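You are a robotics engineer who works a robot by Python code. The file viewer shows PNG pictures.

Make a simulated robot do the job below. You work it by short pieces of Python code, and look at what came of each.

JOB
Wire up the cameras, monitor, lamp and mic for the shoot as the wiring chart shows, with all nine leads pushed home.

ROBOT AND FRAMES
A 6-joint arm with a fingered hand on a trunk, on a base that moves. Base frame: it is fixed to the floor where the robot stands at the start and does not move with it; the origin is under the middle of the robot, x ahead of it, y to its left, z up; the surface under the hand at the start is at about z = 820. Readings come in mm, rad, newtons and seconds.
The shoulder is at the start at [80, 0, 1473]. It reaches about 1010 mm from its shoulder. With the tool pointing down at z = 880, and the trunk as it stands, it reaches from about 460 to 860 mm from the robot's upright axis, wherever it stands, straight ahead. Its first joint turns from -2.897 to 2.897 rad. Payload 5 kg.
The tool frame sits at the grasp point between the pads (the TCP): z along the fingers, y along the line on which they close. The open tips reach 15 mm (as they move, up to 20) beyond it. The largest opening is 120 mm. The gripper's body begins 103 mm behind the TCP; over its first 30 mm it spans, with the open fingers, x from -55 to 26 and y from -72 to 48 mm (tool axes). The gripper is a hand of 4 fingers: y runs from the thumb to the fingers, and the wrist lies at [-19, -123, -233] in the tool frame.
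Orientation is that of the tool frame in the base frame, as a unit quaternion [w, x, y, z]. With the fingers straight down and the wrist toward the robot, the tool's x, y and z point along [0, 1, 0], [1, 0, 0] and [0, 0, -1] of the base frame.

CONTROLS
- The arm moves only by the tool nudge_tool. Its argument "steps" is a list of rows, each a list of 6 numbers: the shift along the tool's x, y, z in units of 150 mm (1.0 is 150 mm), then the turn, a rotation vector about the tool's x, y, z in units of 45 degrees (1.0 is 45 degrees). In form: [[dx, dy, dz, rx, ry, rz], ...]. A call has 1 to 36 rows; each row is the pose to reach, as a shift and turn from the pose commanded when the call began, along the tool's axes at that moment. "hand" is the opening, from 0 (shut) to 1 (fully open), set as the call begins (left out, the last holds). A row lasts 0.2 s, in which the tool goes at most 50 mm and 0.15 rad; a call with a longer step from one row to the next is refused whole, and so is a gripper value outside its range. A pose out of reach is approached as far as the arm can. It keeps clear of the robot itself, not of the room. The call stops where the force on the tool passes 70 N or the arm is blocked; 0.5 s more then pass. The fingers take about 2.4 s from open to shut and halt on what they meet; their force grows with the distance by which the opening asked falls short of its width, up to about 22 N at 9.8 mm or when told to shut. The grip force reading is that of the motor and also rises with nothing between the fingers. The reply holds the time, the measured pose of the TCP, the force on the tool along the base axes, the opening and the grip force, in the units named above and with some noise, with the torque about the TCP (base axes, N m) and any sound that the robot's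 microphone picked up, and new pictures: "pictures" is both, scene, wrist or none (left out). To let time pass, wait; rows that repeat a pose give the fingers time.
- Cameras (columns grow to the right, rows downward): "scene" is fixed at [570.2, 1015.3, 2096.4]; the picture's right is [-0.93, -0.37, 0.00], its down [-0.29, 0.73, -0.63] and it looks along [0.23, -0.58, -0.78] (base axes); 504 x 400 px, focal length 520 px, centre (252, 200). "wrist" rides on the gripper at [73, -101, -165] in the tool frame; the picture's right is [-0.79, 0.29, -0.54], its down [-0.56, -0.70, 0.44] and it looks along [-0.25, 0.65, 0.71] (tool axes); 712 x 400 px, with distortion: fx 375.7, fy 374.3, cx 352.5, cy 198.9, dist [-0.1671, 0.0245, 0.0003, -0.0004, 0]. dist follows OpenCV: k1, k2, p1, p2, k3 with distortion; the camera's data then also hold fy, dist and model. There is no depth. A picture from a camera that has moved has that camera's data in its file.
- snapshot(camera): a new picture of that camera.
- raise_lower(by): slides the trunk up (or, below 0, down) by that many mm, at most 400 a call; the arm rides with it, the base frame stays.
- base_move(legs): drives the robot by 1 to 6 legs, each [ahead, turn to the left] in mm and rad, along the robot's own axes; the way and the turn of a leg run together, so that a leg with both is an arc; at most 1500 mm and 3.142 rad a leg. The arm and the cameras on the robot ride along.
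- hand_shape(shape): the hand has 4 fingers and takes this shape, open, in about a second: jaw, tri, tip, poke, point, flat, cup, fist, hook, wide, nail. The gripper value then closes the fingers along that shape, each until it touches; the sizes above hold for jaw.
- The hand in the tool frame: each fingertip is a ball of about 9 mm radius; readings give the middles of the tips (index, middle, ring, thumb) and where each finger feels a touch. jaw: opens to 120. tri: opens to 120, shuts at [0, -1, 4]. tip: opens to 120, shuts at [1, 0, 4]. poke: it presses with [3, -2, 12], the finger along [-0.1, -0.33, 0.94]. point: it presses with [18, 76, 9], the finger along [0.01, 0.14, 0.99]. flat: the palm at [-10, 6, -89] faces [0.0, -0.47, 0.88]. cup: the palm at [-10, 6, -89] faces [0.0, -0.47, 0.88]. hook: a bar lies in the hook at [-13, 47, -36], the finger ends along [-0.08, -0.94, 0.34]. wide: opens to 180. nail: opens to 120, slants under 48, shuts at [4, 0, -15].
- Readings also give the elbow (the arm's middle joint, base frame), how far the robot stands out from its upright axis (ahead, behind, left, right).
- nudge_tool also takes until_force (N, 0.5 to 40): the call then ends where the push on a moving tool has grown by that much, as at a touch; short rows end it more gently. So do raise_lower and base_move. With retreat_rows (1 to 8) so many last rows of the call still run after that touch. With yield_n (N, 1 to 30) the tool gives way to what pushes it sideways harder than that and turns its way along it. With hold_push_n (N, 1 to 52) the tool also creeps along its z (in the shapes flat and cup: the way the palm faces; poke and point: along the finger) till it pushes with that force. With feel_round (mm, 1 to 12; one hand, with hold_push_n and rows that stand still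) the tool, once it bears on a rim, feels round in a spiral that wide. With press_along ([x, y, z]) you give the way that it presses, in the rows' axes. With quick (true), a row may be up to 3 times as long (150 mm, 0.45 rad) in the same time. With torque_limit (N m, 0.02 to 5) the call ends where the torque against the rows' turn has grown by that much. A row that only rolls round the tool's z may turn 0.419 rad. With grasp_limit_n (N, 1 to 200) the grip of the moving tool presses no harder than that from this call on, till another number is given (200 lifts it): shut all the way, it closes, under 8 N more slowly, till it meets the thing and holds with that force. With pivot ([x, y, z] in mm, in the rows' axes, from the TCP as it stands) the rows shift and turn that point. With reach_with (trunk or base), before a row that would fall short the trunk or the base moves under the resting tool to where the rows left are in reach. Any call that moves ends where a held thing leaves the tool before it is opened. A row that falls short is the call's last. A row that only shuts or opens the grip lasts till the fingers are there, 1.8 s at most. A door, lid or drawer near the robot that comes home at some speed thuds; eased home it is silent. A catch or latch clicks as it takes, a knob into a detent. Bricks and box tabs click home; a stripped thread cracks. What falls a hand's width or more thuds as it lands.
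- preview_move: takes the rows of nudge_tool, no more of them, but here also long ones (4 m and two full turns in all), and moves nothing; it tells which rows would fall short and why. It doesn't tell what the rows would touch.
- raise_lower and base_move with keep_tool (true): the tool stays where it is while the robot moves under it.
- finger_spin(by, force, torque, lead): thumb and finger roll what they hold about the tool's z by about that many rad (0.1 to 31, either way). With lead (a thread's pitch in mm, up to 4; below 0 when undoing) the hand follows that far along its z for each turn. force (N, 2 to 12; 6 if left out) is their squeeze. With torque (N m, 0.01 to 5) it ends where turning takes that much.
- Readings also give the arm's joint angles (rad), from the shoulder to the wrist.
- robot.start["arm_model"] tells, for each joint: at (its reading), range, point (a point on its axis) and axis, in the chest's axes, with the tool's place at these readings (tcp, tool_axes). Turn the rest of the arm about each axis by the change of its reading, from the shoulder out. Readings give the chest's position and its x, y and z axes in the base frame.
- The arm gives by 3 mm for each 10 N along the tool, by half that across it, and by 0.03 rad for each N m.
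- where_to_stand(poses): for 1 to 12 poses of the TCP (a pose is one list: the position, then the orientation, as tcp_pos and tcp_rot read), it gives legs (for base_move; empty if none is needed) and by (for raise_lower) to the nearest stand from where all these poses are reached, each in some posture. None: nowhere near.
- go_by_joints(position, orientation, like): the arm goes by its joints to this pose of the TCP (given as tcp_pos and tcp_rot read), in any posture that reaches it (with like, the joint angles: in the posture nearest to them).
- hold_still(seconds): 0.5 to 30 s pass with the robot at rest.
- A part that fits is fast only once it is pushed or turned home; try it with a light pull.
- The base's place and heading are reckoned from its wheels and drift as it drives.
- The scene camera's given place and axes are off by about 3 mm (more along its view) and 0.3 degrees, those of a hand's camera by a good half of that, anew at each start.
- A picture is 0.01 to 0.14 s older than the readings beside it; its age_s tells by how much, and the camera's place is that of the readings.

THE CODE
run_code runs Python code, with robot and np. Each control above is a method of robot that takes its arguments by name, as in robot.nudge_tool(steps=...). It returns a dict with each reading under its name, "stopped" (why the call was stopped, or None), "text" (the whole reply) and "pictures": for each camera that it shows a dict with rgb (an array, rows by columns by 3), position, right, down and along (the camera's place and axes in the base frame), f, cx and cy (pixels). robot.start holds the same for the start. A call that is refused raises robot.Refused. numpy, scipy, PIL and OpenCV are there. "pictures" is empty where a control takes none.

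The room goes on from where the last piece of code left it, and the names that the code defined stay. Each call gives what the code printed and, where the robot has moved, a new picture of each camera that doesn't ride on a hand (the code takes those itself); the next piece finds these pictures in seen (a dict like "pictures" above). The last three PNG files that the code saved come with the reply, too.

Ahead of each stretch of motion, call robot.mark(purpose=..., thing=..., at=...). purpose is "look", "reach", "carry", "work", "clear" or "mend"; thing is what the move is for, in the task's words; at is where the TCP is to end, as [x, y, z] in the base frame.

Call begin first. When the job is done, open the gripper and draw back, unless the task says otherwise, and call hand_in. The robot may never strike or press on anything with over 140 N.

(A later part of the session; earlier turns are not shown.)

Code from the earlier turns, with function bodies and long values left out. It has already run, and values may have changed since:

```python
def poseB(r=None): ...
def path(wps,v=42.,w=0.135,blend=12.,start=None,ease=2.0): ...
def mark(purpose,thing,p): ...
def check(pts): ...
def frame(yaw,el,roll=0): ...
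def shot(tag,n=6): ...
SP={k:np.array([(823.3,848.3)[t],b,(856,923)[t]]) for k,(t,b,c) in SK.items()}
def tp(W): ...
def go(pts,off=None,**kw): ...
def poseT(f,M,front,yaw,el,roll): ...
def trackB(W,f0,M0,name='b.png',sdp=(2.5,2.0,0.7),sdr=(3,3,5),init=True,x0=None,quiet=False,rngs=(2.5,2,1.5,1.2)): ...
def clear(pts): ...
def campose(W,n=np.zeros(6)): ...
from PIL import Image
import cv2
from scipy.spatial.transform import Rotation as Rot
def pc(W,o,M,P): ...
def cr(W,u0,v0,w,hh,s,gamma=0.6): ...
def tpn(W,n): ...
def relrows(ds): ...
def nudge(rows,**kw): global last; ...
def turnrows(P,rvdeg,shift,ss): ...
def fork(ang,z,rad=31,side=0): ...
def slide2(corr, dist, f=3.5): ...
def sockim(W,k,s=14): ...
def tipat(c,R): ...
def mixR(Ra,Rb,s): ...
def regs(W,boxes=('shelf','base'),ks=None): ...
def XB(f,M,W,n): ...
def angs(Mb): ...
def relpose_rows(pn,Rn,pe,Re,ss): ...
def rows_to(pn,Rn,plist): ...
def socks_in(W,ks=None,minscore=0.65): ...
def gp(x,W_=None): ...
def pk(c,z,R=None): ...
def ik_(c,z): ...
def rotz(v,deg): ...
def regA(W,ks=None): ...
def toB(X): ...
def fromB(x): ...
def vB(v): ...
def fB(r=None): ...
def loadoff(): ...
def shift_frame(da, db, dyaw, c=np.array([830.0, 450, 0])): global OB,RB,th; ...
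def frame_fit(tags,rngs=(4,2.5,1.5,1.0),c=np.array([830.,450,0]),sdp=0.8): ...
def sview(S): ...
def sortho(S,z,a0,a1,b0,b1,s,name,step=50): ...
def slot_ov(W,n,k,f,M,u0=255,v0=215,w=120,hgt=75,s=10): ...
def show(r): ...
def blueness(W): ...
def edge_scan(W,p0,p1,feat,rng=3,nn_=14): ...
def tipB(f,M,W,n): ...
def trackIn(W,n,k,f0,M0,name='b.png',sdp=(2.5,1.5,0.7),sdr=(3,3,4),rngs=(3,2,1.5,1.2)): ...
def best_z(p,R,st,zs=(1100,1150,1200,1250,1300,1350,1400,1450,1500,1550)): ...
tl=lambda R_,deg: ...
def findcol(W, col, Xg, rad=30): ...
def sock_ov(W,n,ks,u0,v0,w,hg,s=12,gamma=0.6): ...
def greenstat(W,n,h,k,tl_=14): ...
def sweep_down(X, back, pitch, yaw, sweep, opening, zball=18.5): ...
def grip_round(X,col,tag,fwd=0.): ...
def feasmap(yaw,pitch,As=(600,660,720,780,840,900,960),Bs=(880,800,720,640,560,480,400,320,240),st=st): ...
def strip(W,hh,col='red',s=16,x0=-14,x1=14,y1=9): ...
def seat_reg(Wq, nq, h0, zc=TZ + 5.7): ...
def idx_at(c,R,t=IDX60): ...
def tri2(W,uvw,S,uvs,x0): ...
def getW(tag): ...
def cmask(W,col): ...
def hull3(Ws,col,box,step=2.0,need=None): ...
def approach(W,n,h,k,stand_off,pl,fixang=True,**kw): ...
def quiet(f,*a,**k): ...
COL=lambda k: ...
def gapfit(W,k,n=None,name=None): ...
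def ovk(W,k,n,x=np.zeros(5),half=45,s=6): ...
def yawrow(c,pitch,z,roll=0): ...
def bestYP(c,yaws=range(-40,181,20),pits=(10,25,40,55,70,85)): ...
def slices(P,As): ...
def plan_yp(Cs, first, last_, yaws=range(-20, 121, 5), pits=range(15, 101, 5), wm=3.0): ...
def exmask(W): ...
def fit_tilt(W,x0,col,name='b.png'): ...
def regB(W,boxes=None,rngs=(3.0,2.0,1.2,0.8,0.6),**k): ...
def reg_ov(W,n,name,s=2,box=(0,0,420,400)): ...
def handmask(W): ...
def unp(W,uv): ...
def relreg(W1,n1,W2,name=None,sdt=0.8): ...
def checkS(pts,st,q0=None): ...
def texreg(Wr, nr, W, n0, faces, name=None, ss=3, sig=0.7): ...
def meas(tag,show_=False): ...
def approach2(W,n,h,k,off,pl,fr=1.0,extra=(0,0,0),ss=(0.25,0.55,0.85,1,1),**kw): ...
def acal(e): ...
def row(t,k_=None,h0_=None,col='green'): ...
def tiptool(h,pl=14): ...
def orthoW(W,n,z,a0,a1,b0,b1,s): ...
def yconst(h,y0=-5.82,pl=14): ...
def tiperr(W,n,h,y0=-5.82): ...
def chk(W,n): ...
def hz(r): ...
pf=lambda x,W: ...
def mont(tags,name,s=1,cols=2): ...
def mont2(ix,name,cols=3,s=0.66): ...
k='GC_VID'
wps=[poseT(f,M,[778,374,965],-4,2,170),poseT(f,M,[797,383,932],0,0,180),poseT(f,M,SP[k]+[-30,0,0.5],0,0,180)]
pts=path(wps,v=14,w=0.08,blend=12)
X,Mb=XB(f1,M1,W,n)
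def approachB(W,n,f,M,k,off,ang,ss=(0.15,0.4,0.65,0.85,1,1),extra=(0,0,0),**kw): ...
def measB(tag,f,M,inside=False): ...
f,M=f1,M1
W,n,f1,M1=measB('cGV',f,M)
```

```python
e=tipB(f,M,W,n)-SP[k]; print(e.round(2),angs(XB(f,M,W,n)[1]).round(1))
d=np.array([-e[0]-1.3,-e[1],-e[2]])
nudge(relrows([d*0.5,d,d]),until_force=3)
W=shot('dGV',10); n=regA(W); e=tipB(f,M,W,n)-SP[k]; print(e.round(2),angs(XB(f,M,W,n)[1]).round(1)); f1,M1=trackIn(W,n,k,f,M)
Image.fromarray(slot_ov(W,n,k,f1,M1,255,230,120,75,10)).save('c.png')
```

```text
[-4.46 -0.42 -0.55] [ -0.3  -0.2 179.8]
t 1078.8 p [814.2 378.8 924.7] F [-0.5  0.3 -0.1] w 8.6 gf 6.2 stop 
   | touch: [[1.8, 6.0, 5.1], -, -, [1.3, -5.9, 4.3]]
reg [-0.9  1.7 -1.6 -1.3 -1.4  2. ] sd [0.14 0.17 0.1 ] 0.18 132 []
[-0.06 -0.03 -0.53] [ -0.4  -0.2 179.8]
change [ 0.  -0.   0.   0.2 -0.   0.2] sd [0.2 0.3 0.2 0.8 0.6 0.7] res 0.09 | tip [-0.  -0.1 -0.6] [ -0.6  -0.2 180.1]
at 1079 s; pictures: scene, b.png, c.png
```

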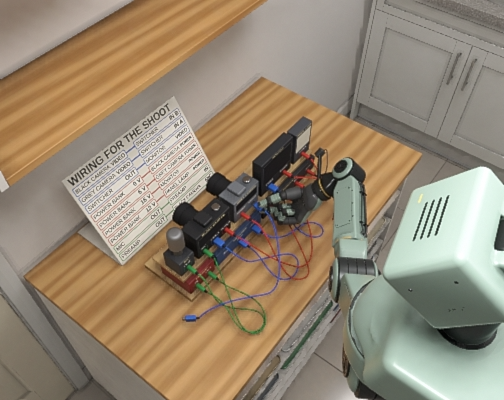

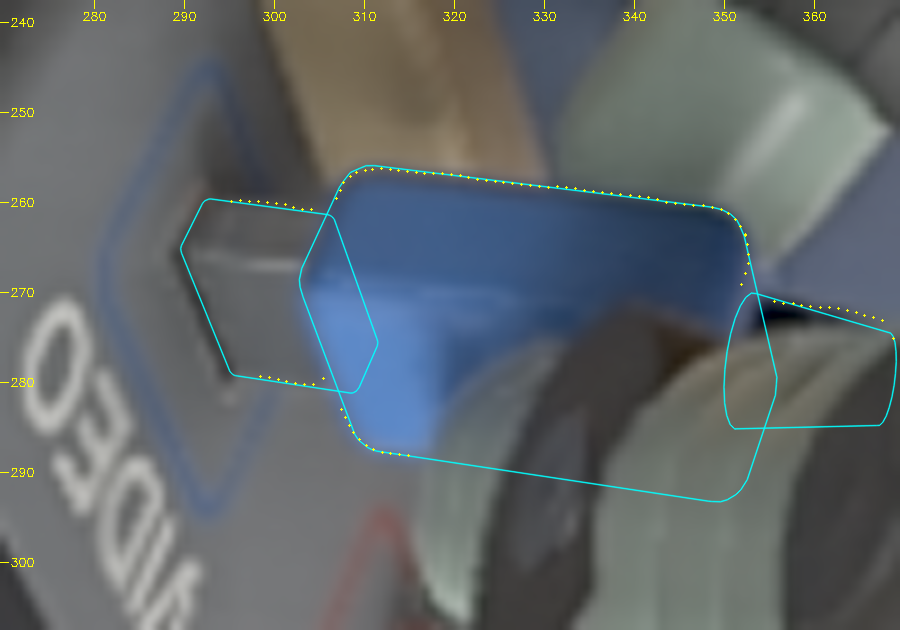

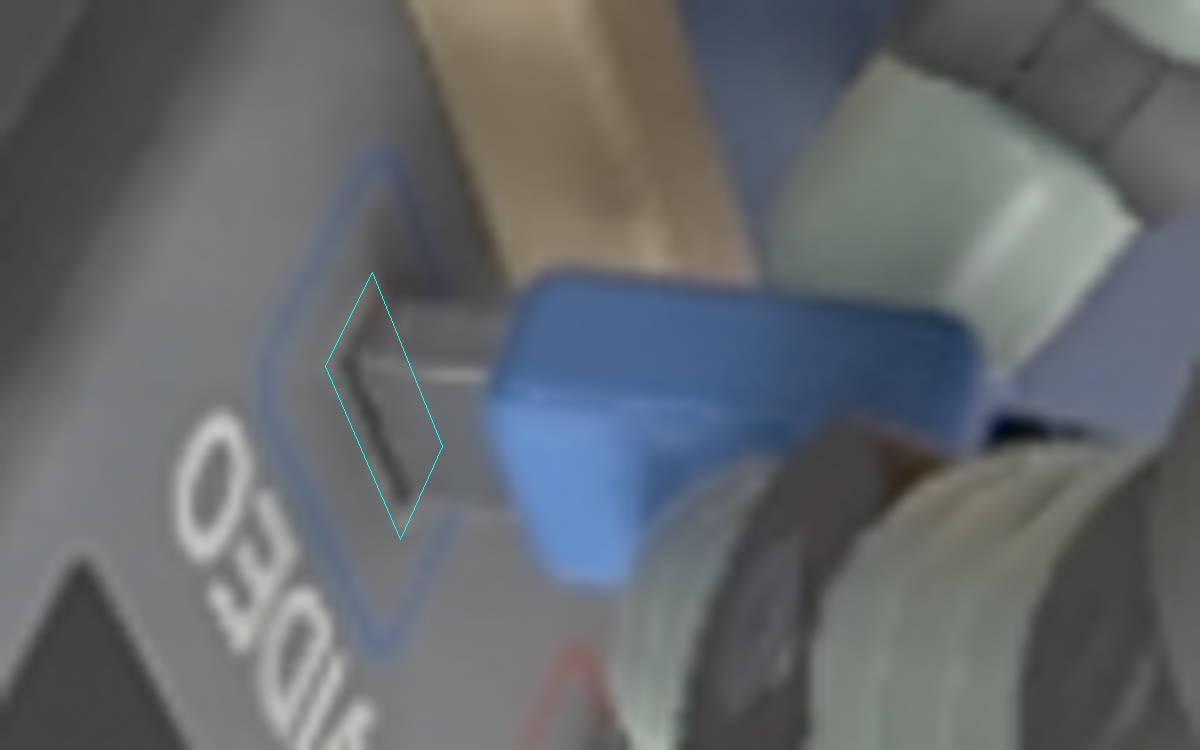

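```python
nudge(relrows([[x,0.0,0.3] for x in (0.5,1.3,2.2,3.1,4,5)]),until_force=3)
W=shot('eGV',10); n=regA(W); f1,M1=trackIn(W,n,k,f,M)
Image.fromarray(slot_ov(W,n,k,f1,M1,255,230,120,75,10)).save('c.png')
```

```text
t 1080.4 p [815.3 376.8 923.8] F [ 0.1  0.9 -0.3] w 7.6 gf 6.8 stop stopped in row 5: the force on the
   | touch: [[2.1, 6.8, 4.8], -, -, [0.6, -5.4, 3.2]]
reg [-0.7  2.2 -0.4 -0.7 -1.   1.5] sd [0.15 0.18 0.11] 0.18 118 []
change [-1.3  1.2  0.2 -3.5 -0.7  2.1] sd [0.3 0.7 0.6 1.1 0.8 1. ] res 0.23 | tip [ 0.2 -3.7 -1. ] [ -2.4  -0.8 176.4]
at 1080 s; pictures: scene, b.png, c.png
```

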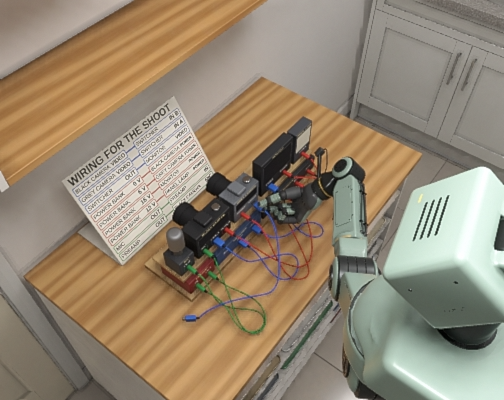

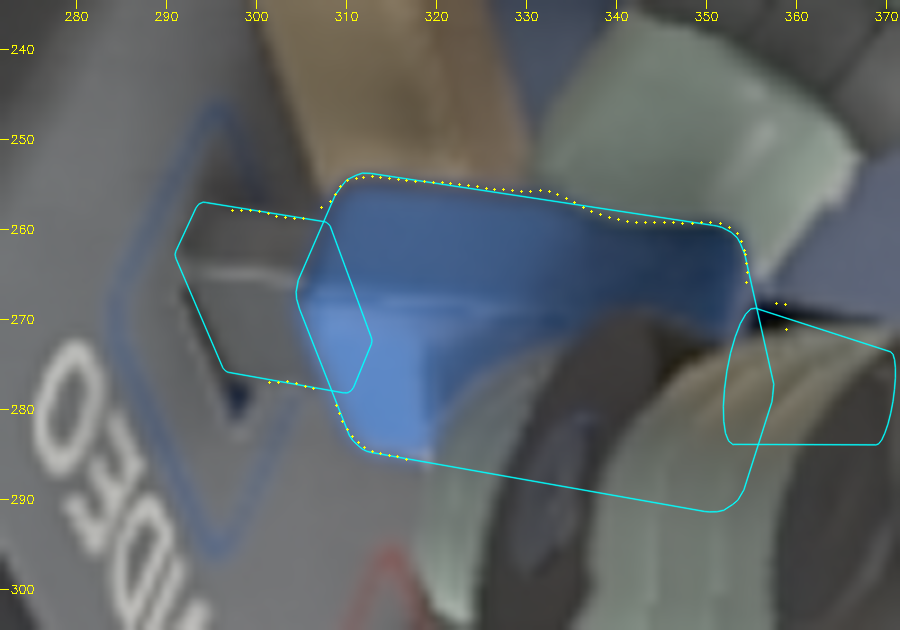

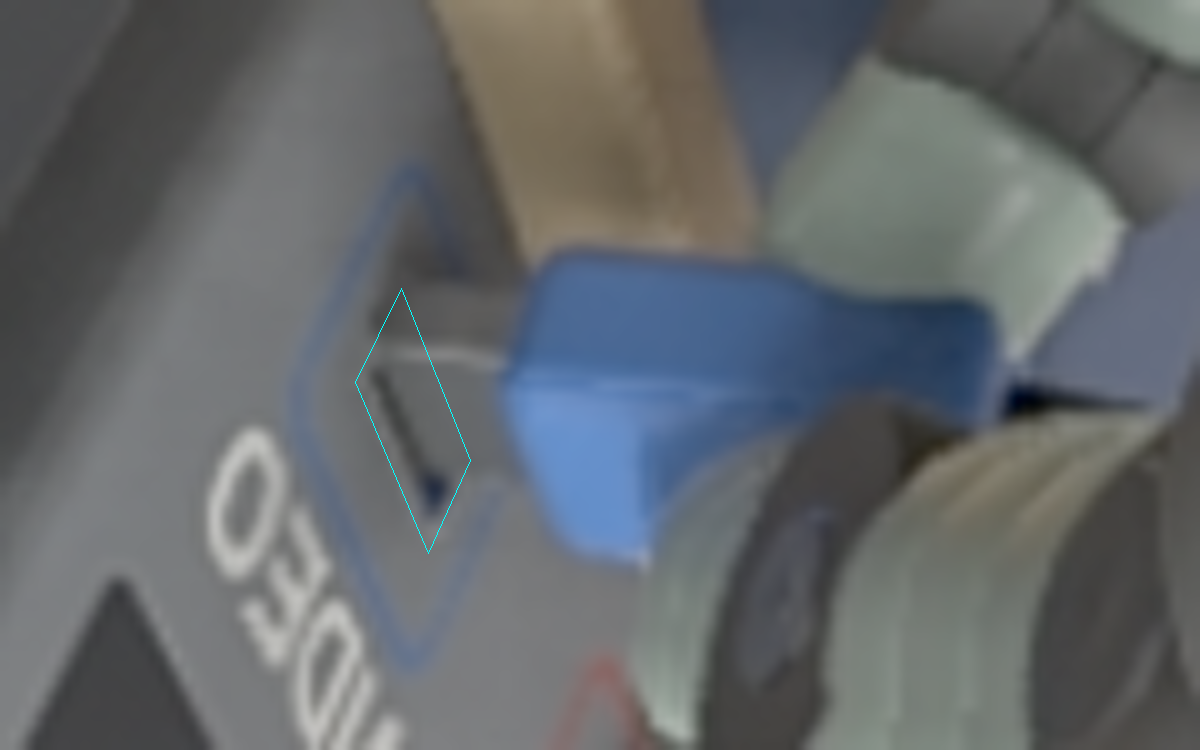

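```python
W=shot('eGV2',10); n=regA(W); f1,M1=trackIn(W,n,k,f,M)
ims=[slot_ov(W,n,k,f1,M1,278,245,45,48,22)]
Wd=getW('dGV'); ims.append(slot_ov(Wd,quiet(regA,Wd),k,f,M,278,245,45,48,22))
Image.fromarray(np.concatenate(ims,1)).resize((1485,792)).save('c.png')
Wc=getW('cGV'); nc=quiet(regA,Wc); Wa=getW('aGV'); na=quiet(regA,Wa)
def rectface(W,n,k,half=(14,9),s=30):
    bb=SP[k][1]+half[0]-(np.arange(2*half[0]*s)+.5)/s; zz=SP[k][2]+half[1]-(np.arange(2*half[1]*s)+.5)/s
    G=np.stack(np.meshgrid(zz,bb,indexing='ij'),-1).reshape(-1,2); o,M=campose(W,n)
    uv=pc(W,o,M,np.c_[np.full(len(G),SP[k][0]),G[:,1],G[:,0]]).reshape(len(zz),len(bb),2).astype(np.float32)
    im=cv2.remap(W['f32'],uv[...,0],uv[...,1],cv2.INTER_CUBIC); im=np.clip(im*255/np.percentile(im,99),0,255).astype(np.uint8).copy()
    cv2.rectangle(im,(int((half[0]-6.8)*s),int((half[1]-2.35)*s)),(int((half[0]+6.8)*s),int((half[1]+2.35)*s)),(0,255,255),1); return im
Image.fromarray(np.concatenate([np.concatenate([rectface(Wa,na,k,s=25),rectface(Wc,nc,k,s=25)],1),np.concatenate([rectface(Wd,quiet(regA,Wd),k,s=25),rectface(W,n,k,s=25)],1)],0)).save('a.png')
```

```text
reg [-0.6  2.2 -0.4 -0.7 -1.   1.4] sd [0.15 0.18 0.11] 0.18 118 []
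change [-1.3  1.2  0.2 -3.6 -0.6  2.1] sd [0.3 0.7 0.5 1.1 0.8 1. ] res 0.21 | tip [ 0.1 -3.8 -1. ] [ -2.4  -0.8 176.3]
at 1080 s; pictures: b.png, c.png, a.png
```

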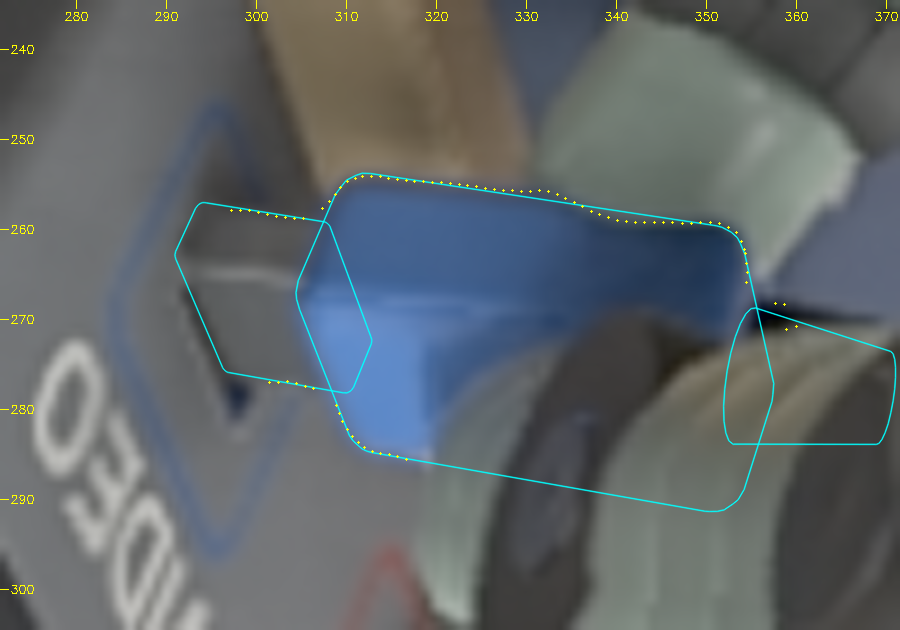

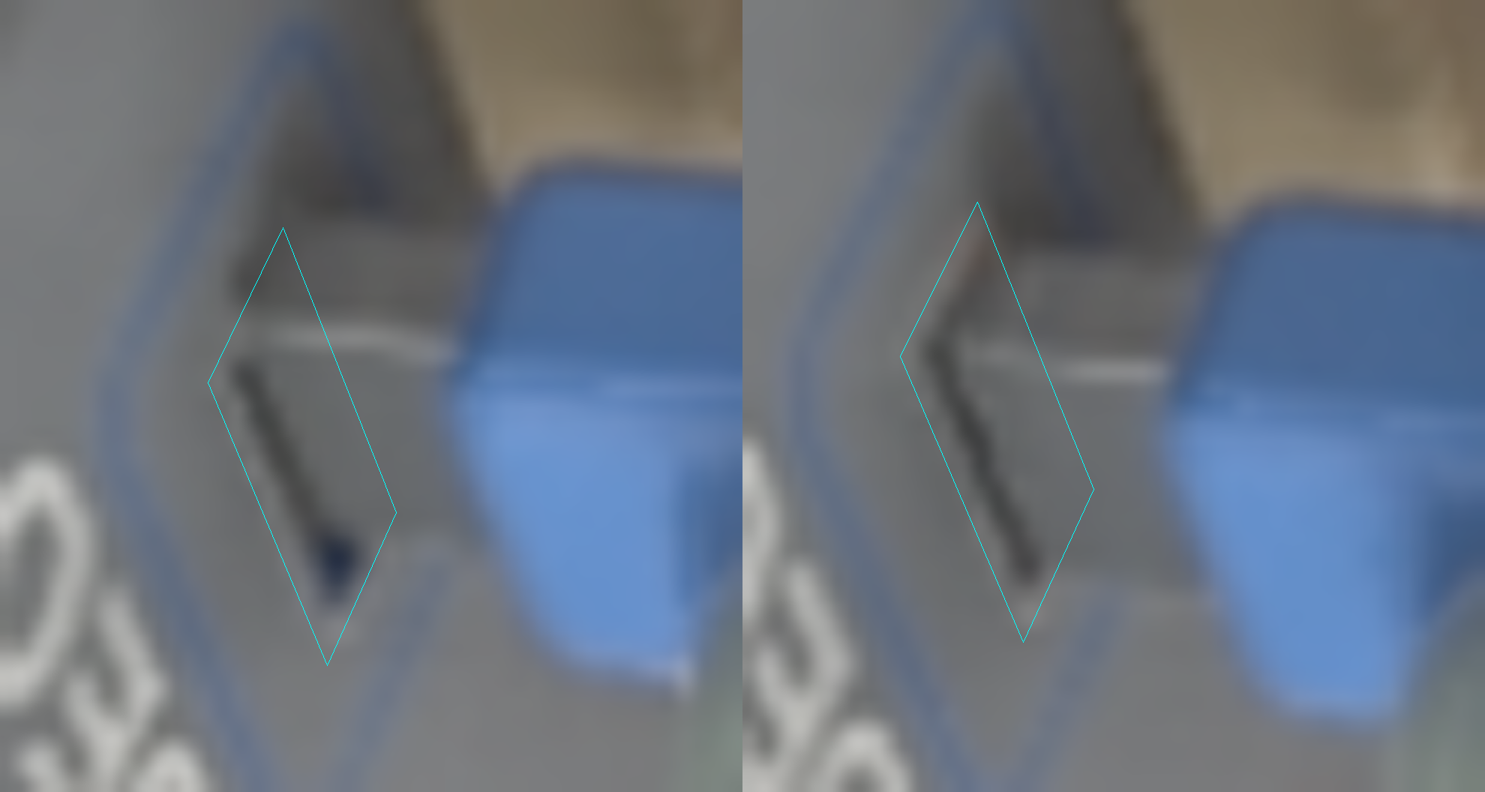

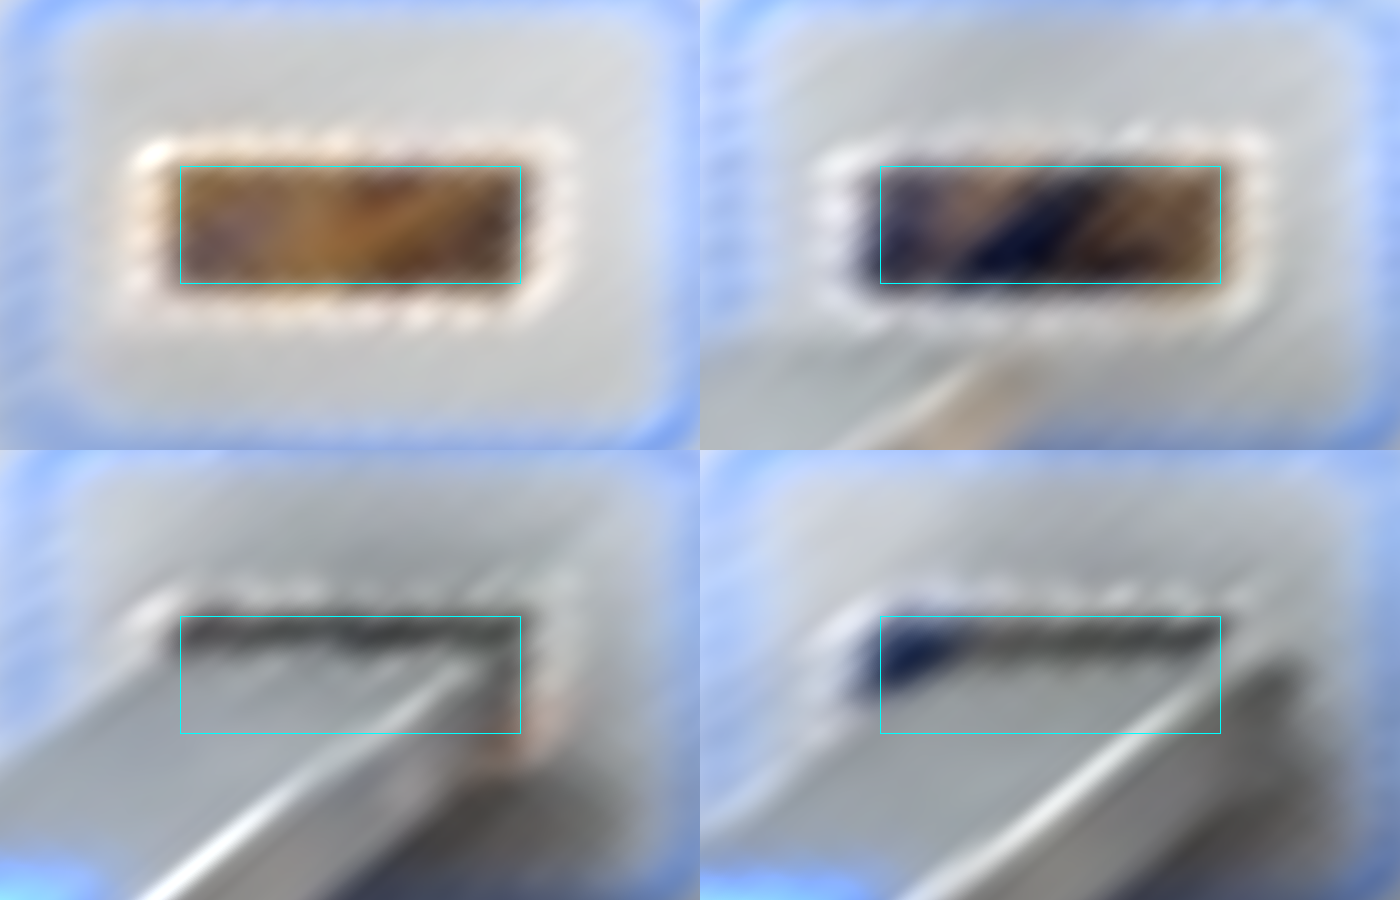

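```python
nudge(relrows([[-1.8,0.3,0.3],[-2.0,2.6,1.2],[-1.2,2.8,1.3],[-1.2,2.8,1.3]]),hand=0,grasp_limit_n=12)
W=shot('fGV',10); n=regA(W); f1,M1=trackIn(W,n,k,f,M)
Image.fromarray(slot_ov(W,n,k,f1,M1,255,230,120,75,10)).save('c.png'); Image.fromarray(rectface(W,n,k,s=35)).save('a.png')
```

```text
t 1081.3 p [814.2 380.4 924.8] F [-0.4 -0.6  0. ] w 6.1 gf 5.7 stop 
   | touch: [[2.3, 7.2, 4.3], -, -, [1.4, -4.1, 3.6]]
reg [-0.3  1.7 -0.6 -2.2 -1.8  0.3] sd [0.14 0.17 0.09] 0.21 137 []
change [-1.   0.3  0.1 -2.5 -2.1  2. ] sd [0.2 0.4 0.3 1.1 0.7 1. ] res 0.12 | tip [-0.3  0.1 -0.9] [ -2.3  -2.2 177.2]
at 1081 s; pictures: scene, b.png, c.png, a.png
```

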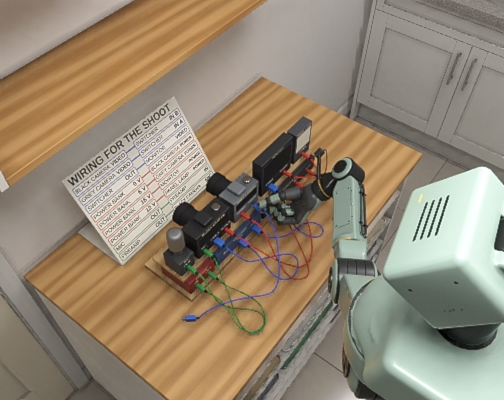

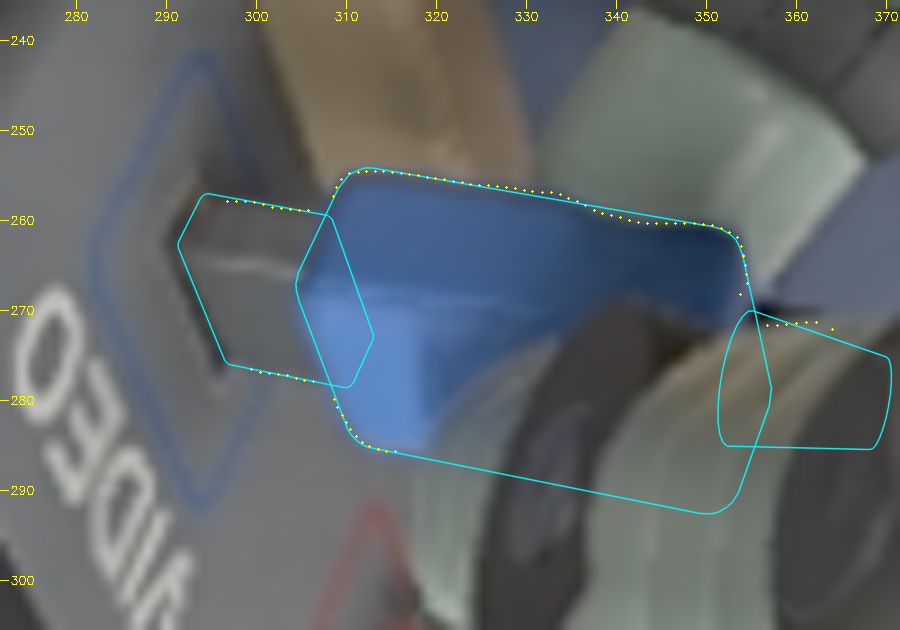

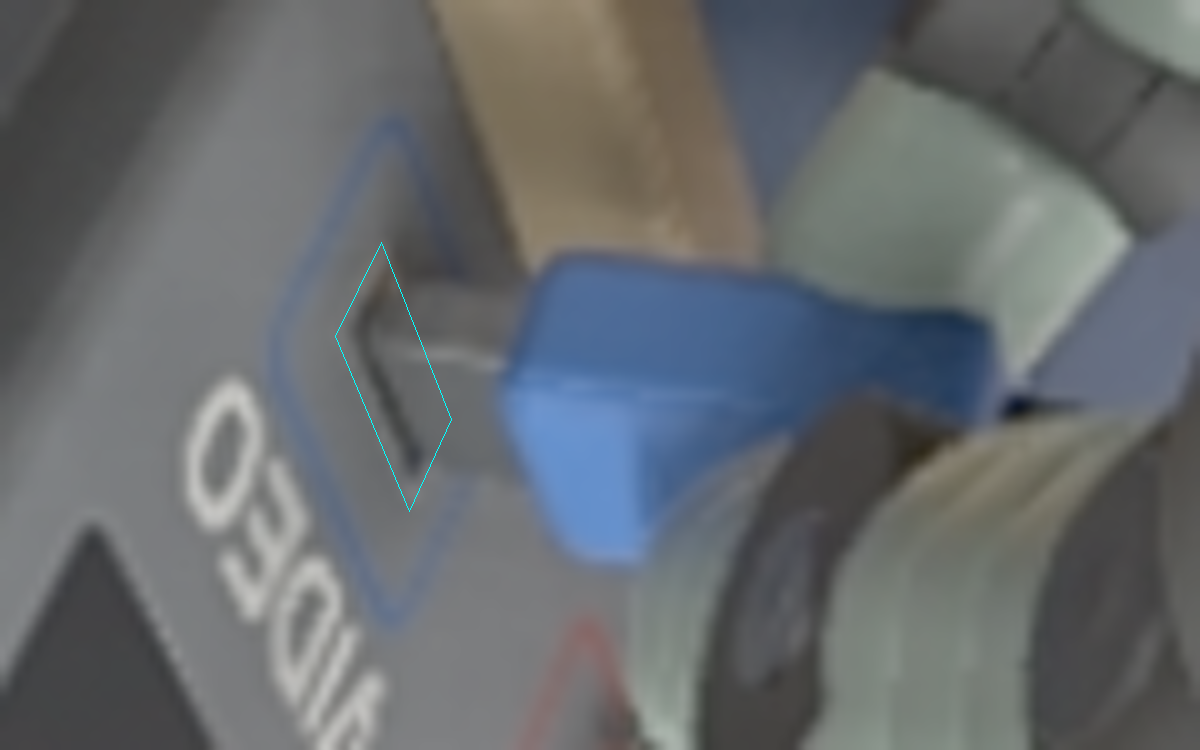

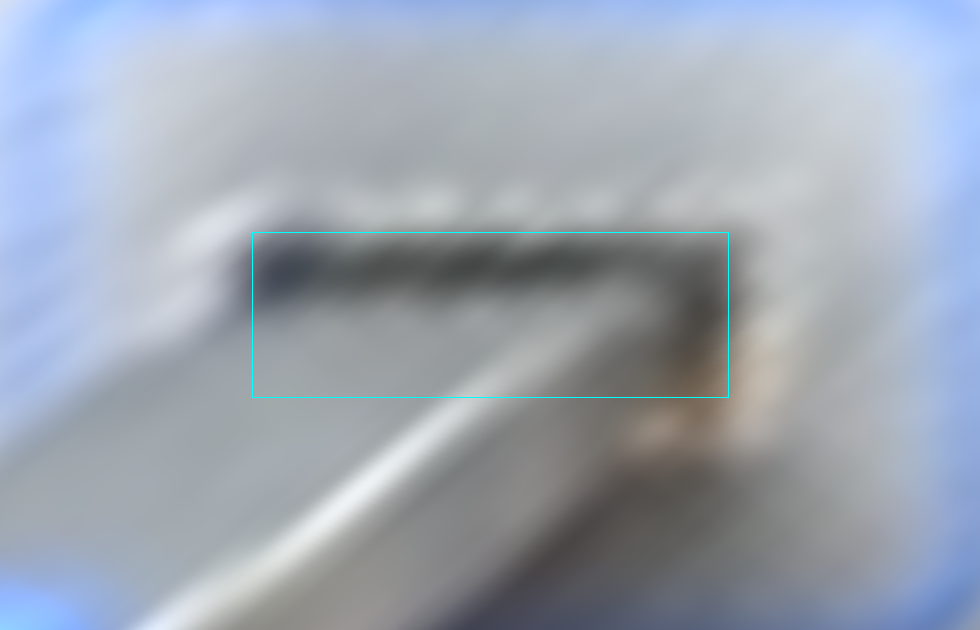

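```python
f,M=f1,M1
e=tipB(f,M,W,n)-SP[k]
approachB(W,n,f,M,k,e+[0,0,0.85],(-0.6,-0.8,179.3),ss=(0.4,0.8,1,1))
W=shot('gGV',10); n=regA(W); f1,M1=trackIn(W,n,k,f,M)
Image.fromarray(slot_ov(W,n,k,f1,M1,255,230,120,75,10)).save('c.png'); Image.fromarray(rectface(W,n,k,s=35)).save('a.png')
```

```text
move [ 0.1 -1.  -0.2] rot [ 2.1 -1.5  1.7]
t 1082.3 p [814.5 380.3 924.7] F [-0.1  0.2  0.2] w 6.1 gf 5.0 stop 
   | touch: [[2.1, 7.8, 5.0], -, -, [1.0, -5.5, 4.9]]
reg [-0.2  1.8 -0.7 -1.2 -1.   1.6] sd [0.15 0.19 0.11] 0.23 130 []
change [ 0.1  0.1  0.  -0.2 -1.6  0.2] sd [0.2 0.3 0.2 0.8 0.6 0.8] res 0.13 | tip [-0.   1.1 -0.8] [ -0.6  -2.3 179. ]
at 1082 s; pictures: scene, b.png, c.png, a.png
```

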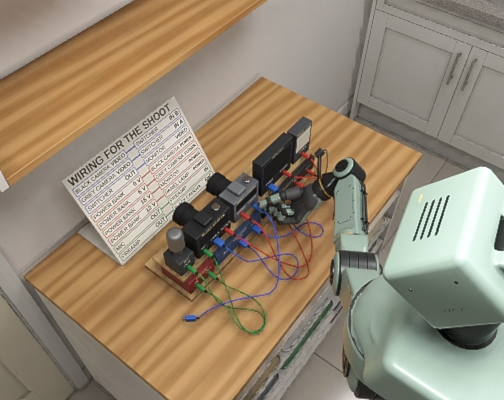

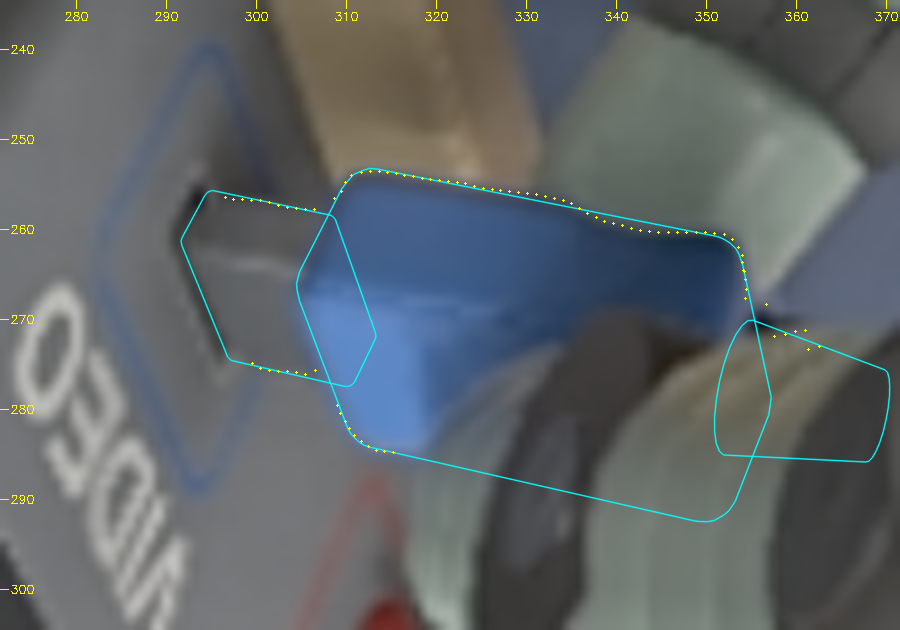

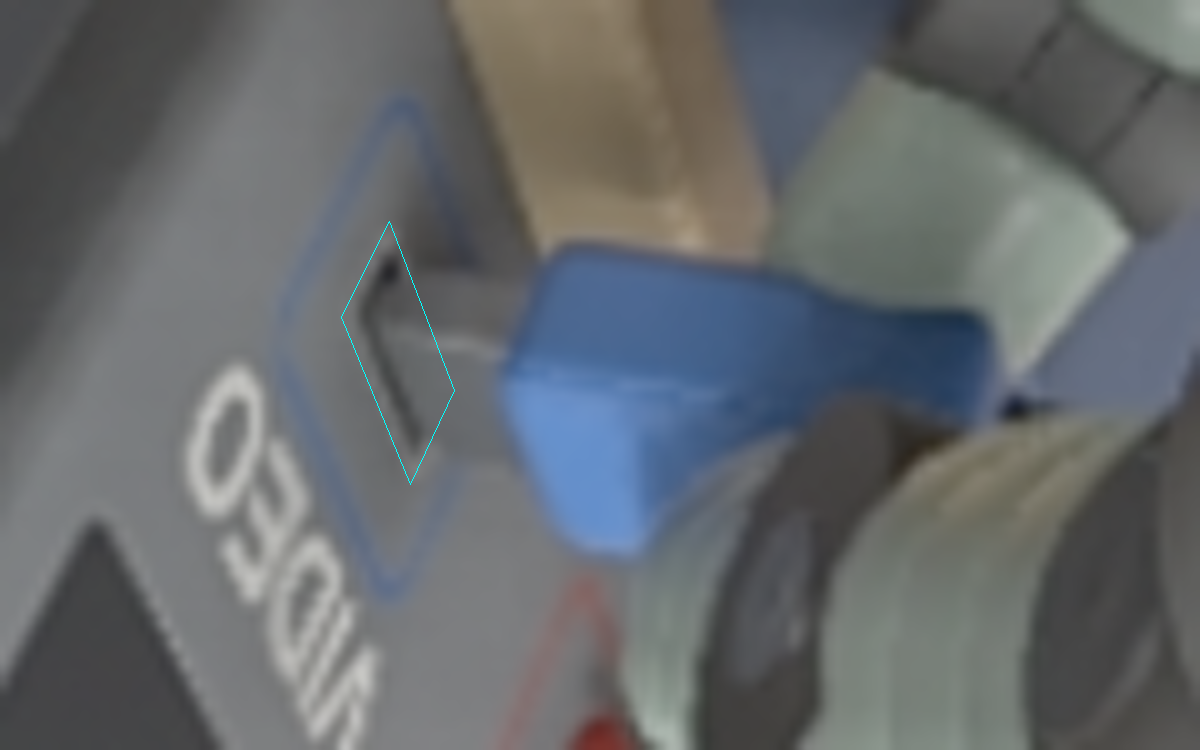

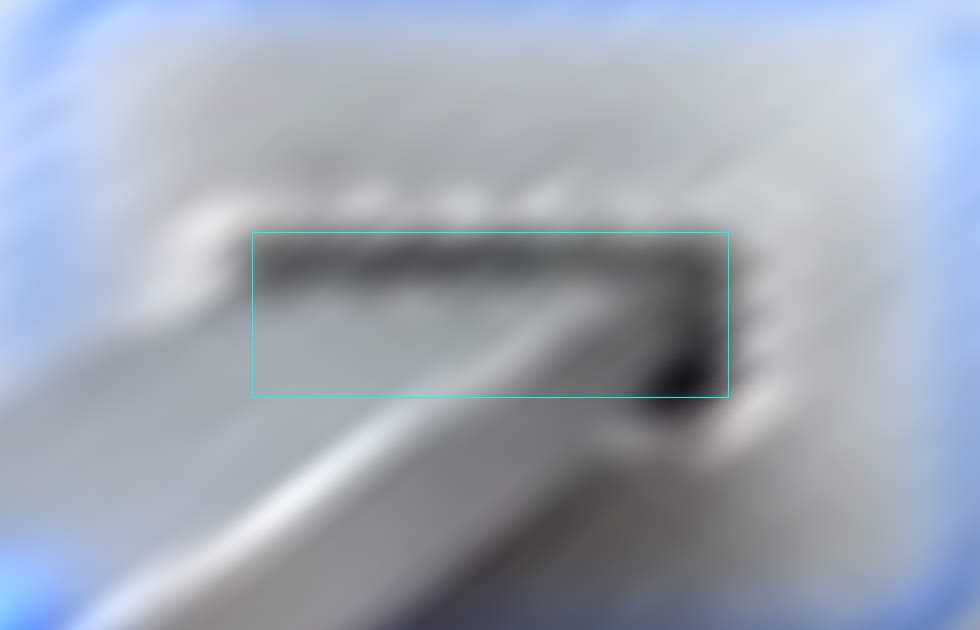

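```python
ims=[]
for t in ['W169','W172','W173','W174']:
    w=getW(t); nn=regA(w); ims.append(rectface(w,nn,'BC_VID',s=25))
Image.fromarray(np.concatenate([np.concatenate(ims[:2],1),np.concatenate(ims[2:],1)],0)).save('a.png')
ims=[cr(getW(t),275,240,60,55,12,0.55) for t in ['W169','W172','W173','gGV']]
Image.fromarray(np.concatenate([np.concatenate(ims[:2],1),np.concatenate(ims[2:],1)],0)).save('b.png')
```

```text
reg [ 0.6  1.4 -0.4 -1.7 -1.4  2.2] sd [0.16 0.2  0.15] 0.58 64 []
reg [0.4 0.5 0.4 3.9 0.7 1. ] sd [0.17 0.19 0.18] 0.68 72 []
reg [ 0.6 -1.5  0.3  6.4 -3.1 -0. ] sd [0.17 0.21 0.16] 0.63 71 []
reg [-0.2  0.2  0.8  0.2  1.4 -1.7] sd [0.19 0.25 0.17] 0.94 47 []
at 1082 s; pictures: a.png, b.png
```

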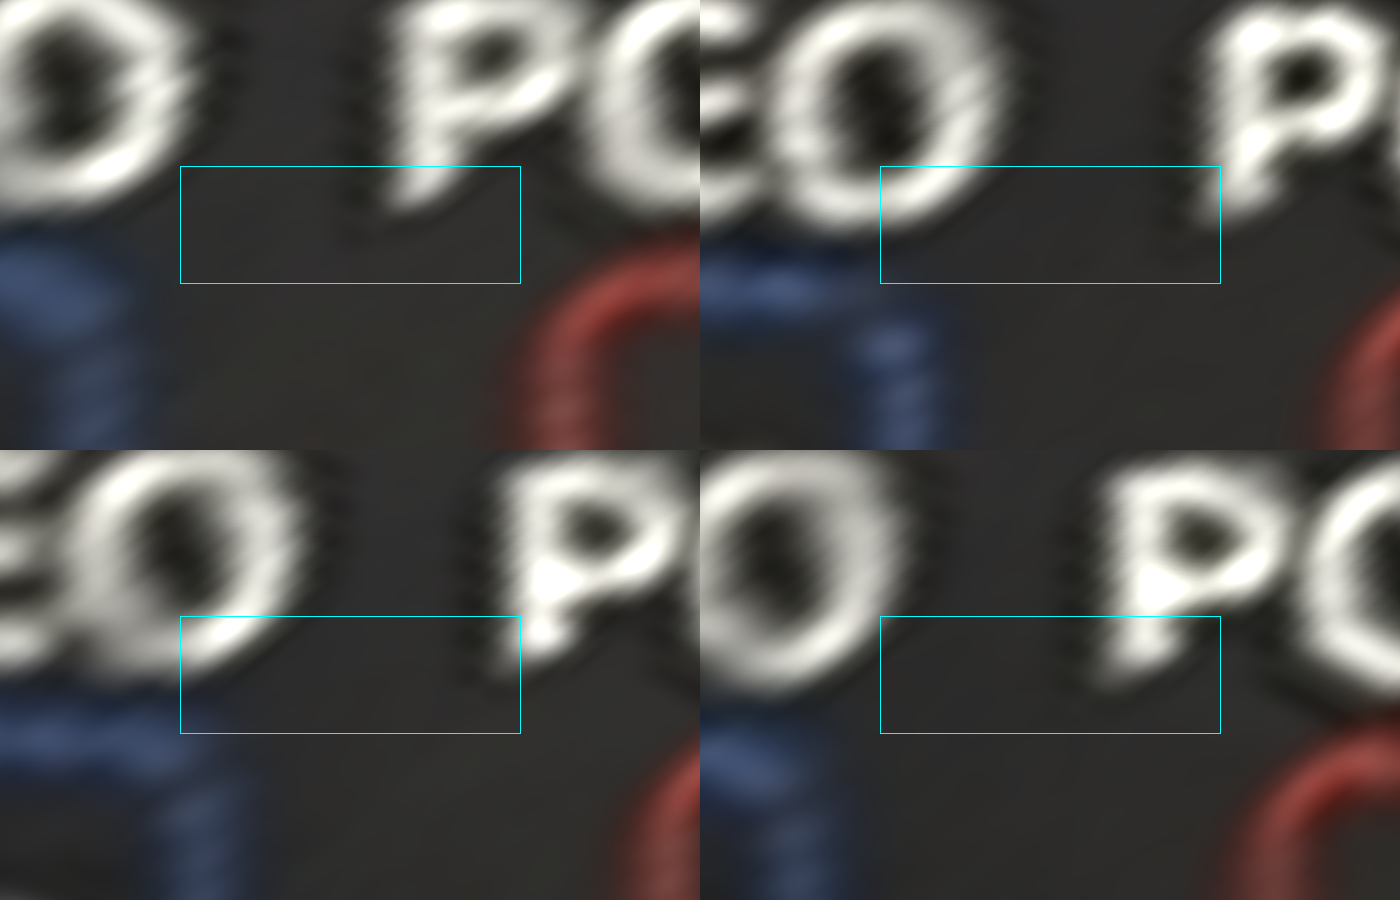

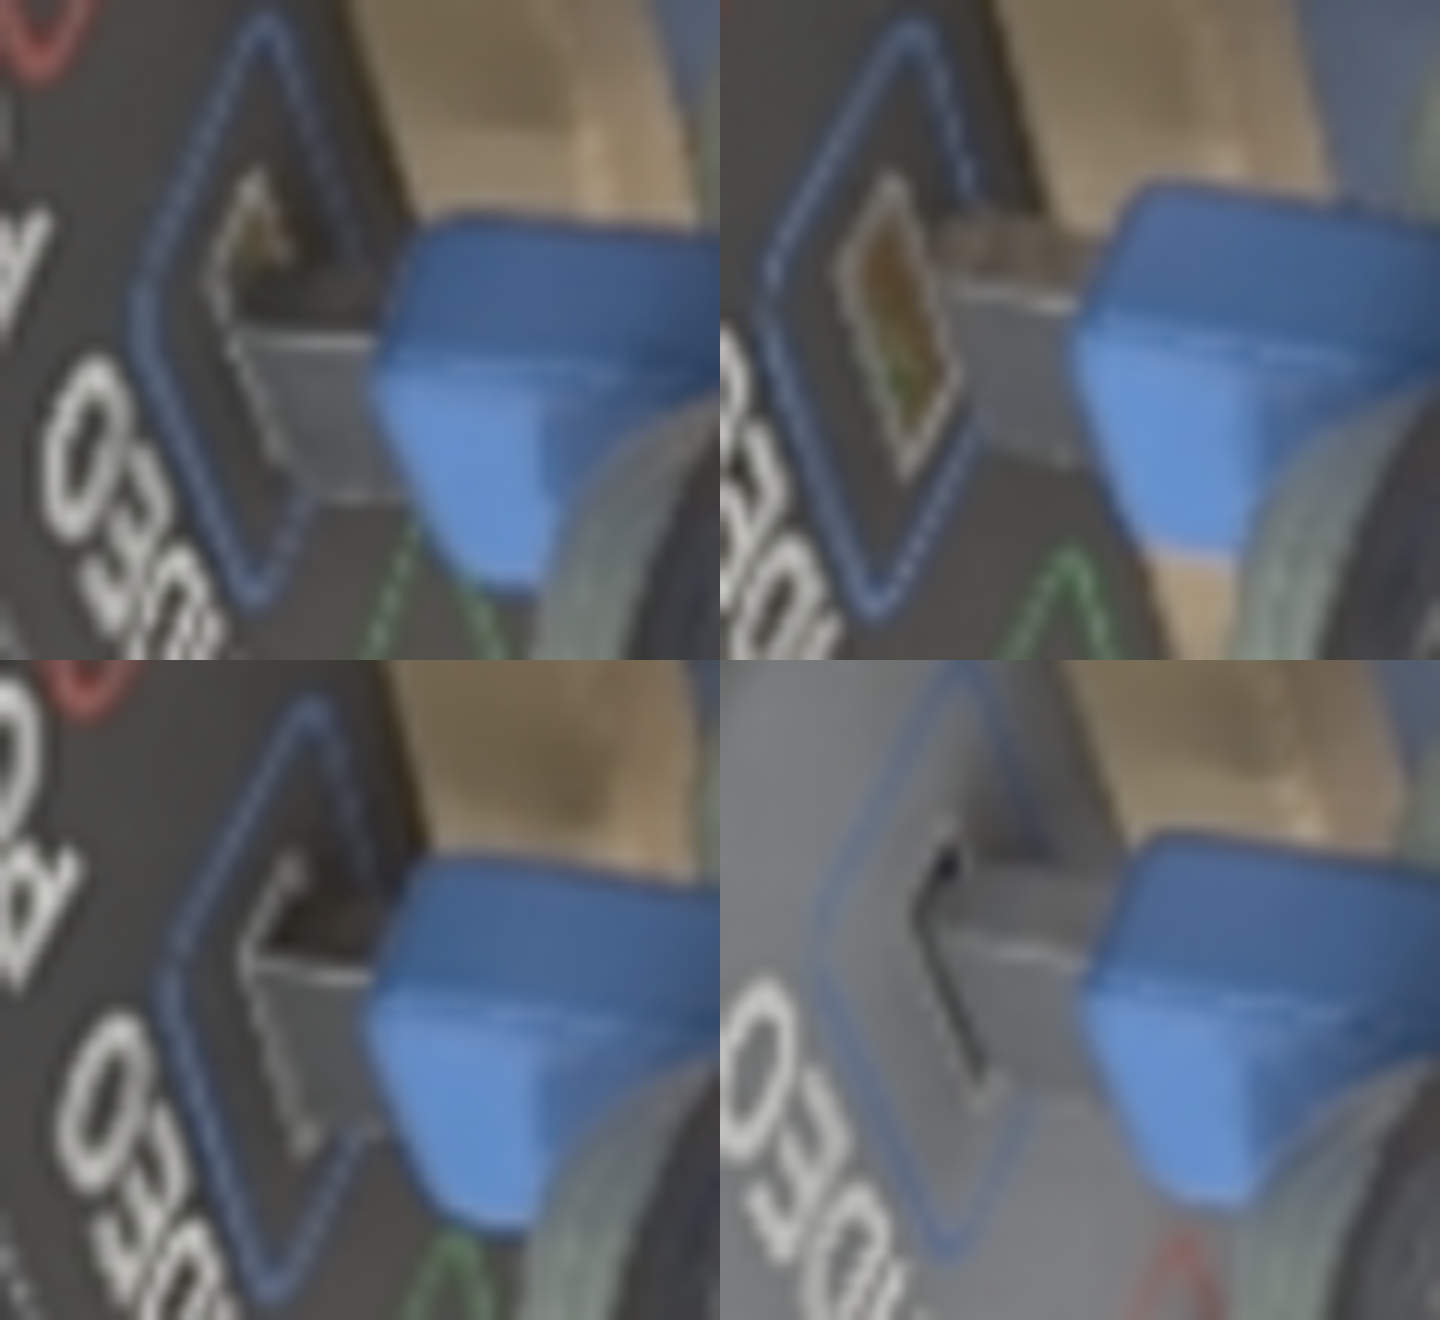

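```python
f,M=f1,M1
nudge(relrows([[0,-0.2,0.5],[0.8,-0.2,0.5],[1.6,-0.2,0.5],[2.4,-0.2,0.5],[2.4,-0.2,0.5]]))
W=shot('hGV',10); n=regA(W); f1,M1=trackIn(W,n,k,f,M)
Image.fromarray(slot_ov(W,n,k,f1,M1,255,230,120,75,10)).save('c.png'); Image.fromarray(rectface(W,n,k,s=35)).save('a.png')
```

```text
t 1083.5 p [815.7 380.1 925.2] F [-1.9 -0.4 -0.7] w 8.0 gf 5.2 stop 
   | touch: [[2.2, 7.7, 5.0], -, -, [2.3, -3.5, 3.5]]
reg [-0.5  2.   0.3 -2.1 -0.3  1.8] sd [0.15 0.19 0.1 ] 0.24 129 []
change [-0.4  0.9  0.4  0.1 -0.9 -0.4] sd [0.6 1.4 1.  0.9 0.8 1. ] res 0.16 | tip [ 0.5  0.3 -0.3] [ -0.3  -3.3 179.1]
at 1084 s; pictures: scene, b.png, c.png, a.png
```

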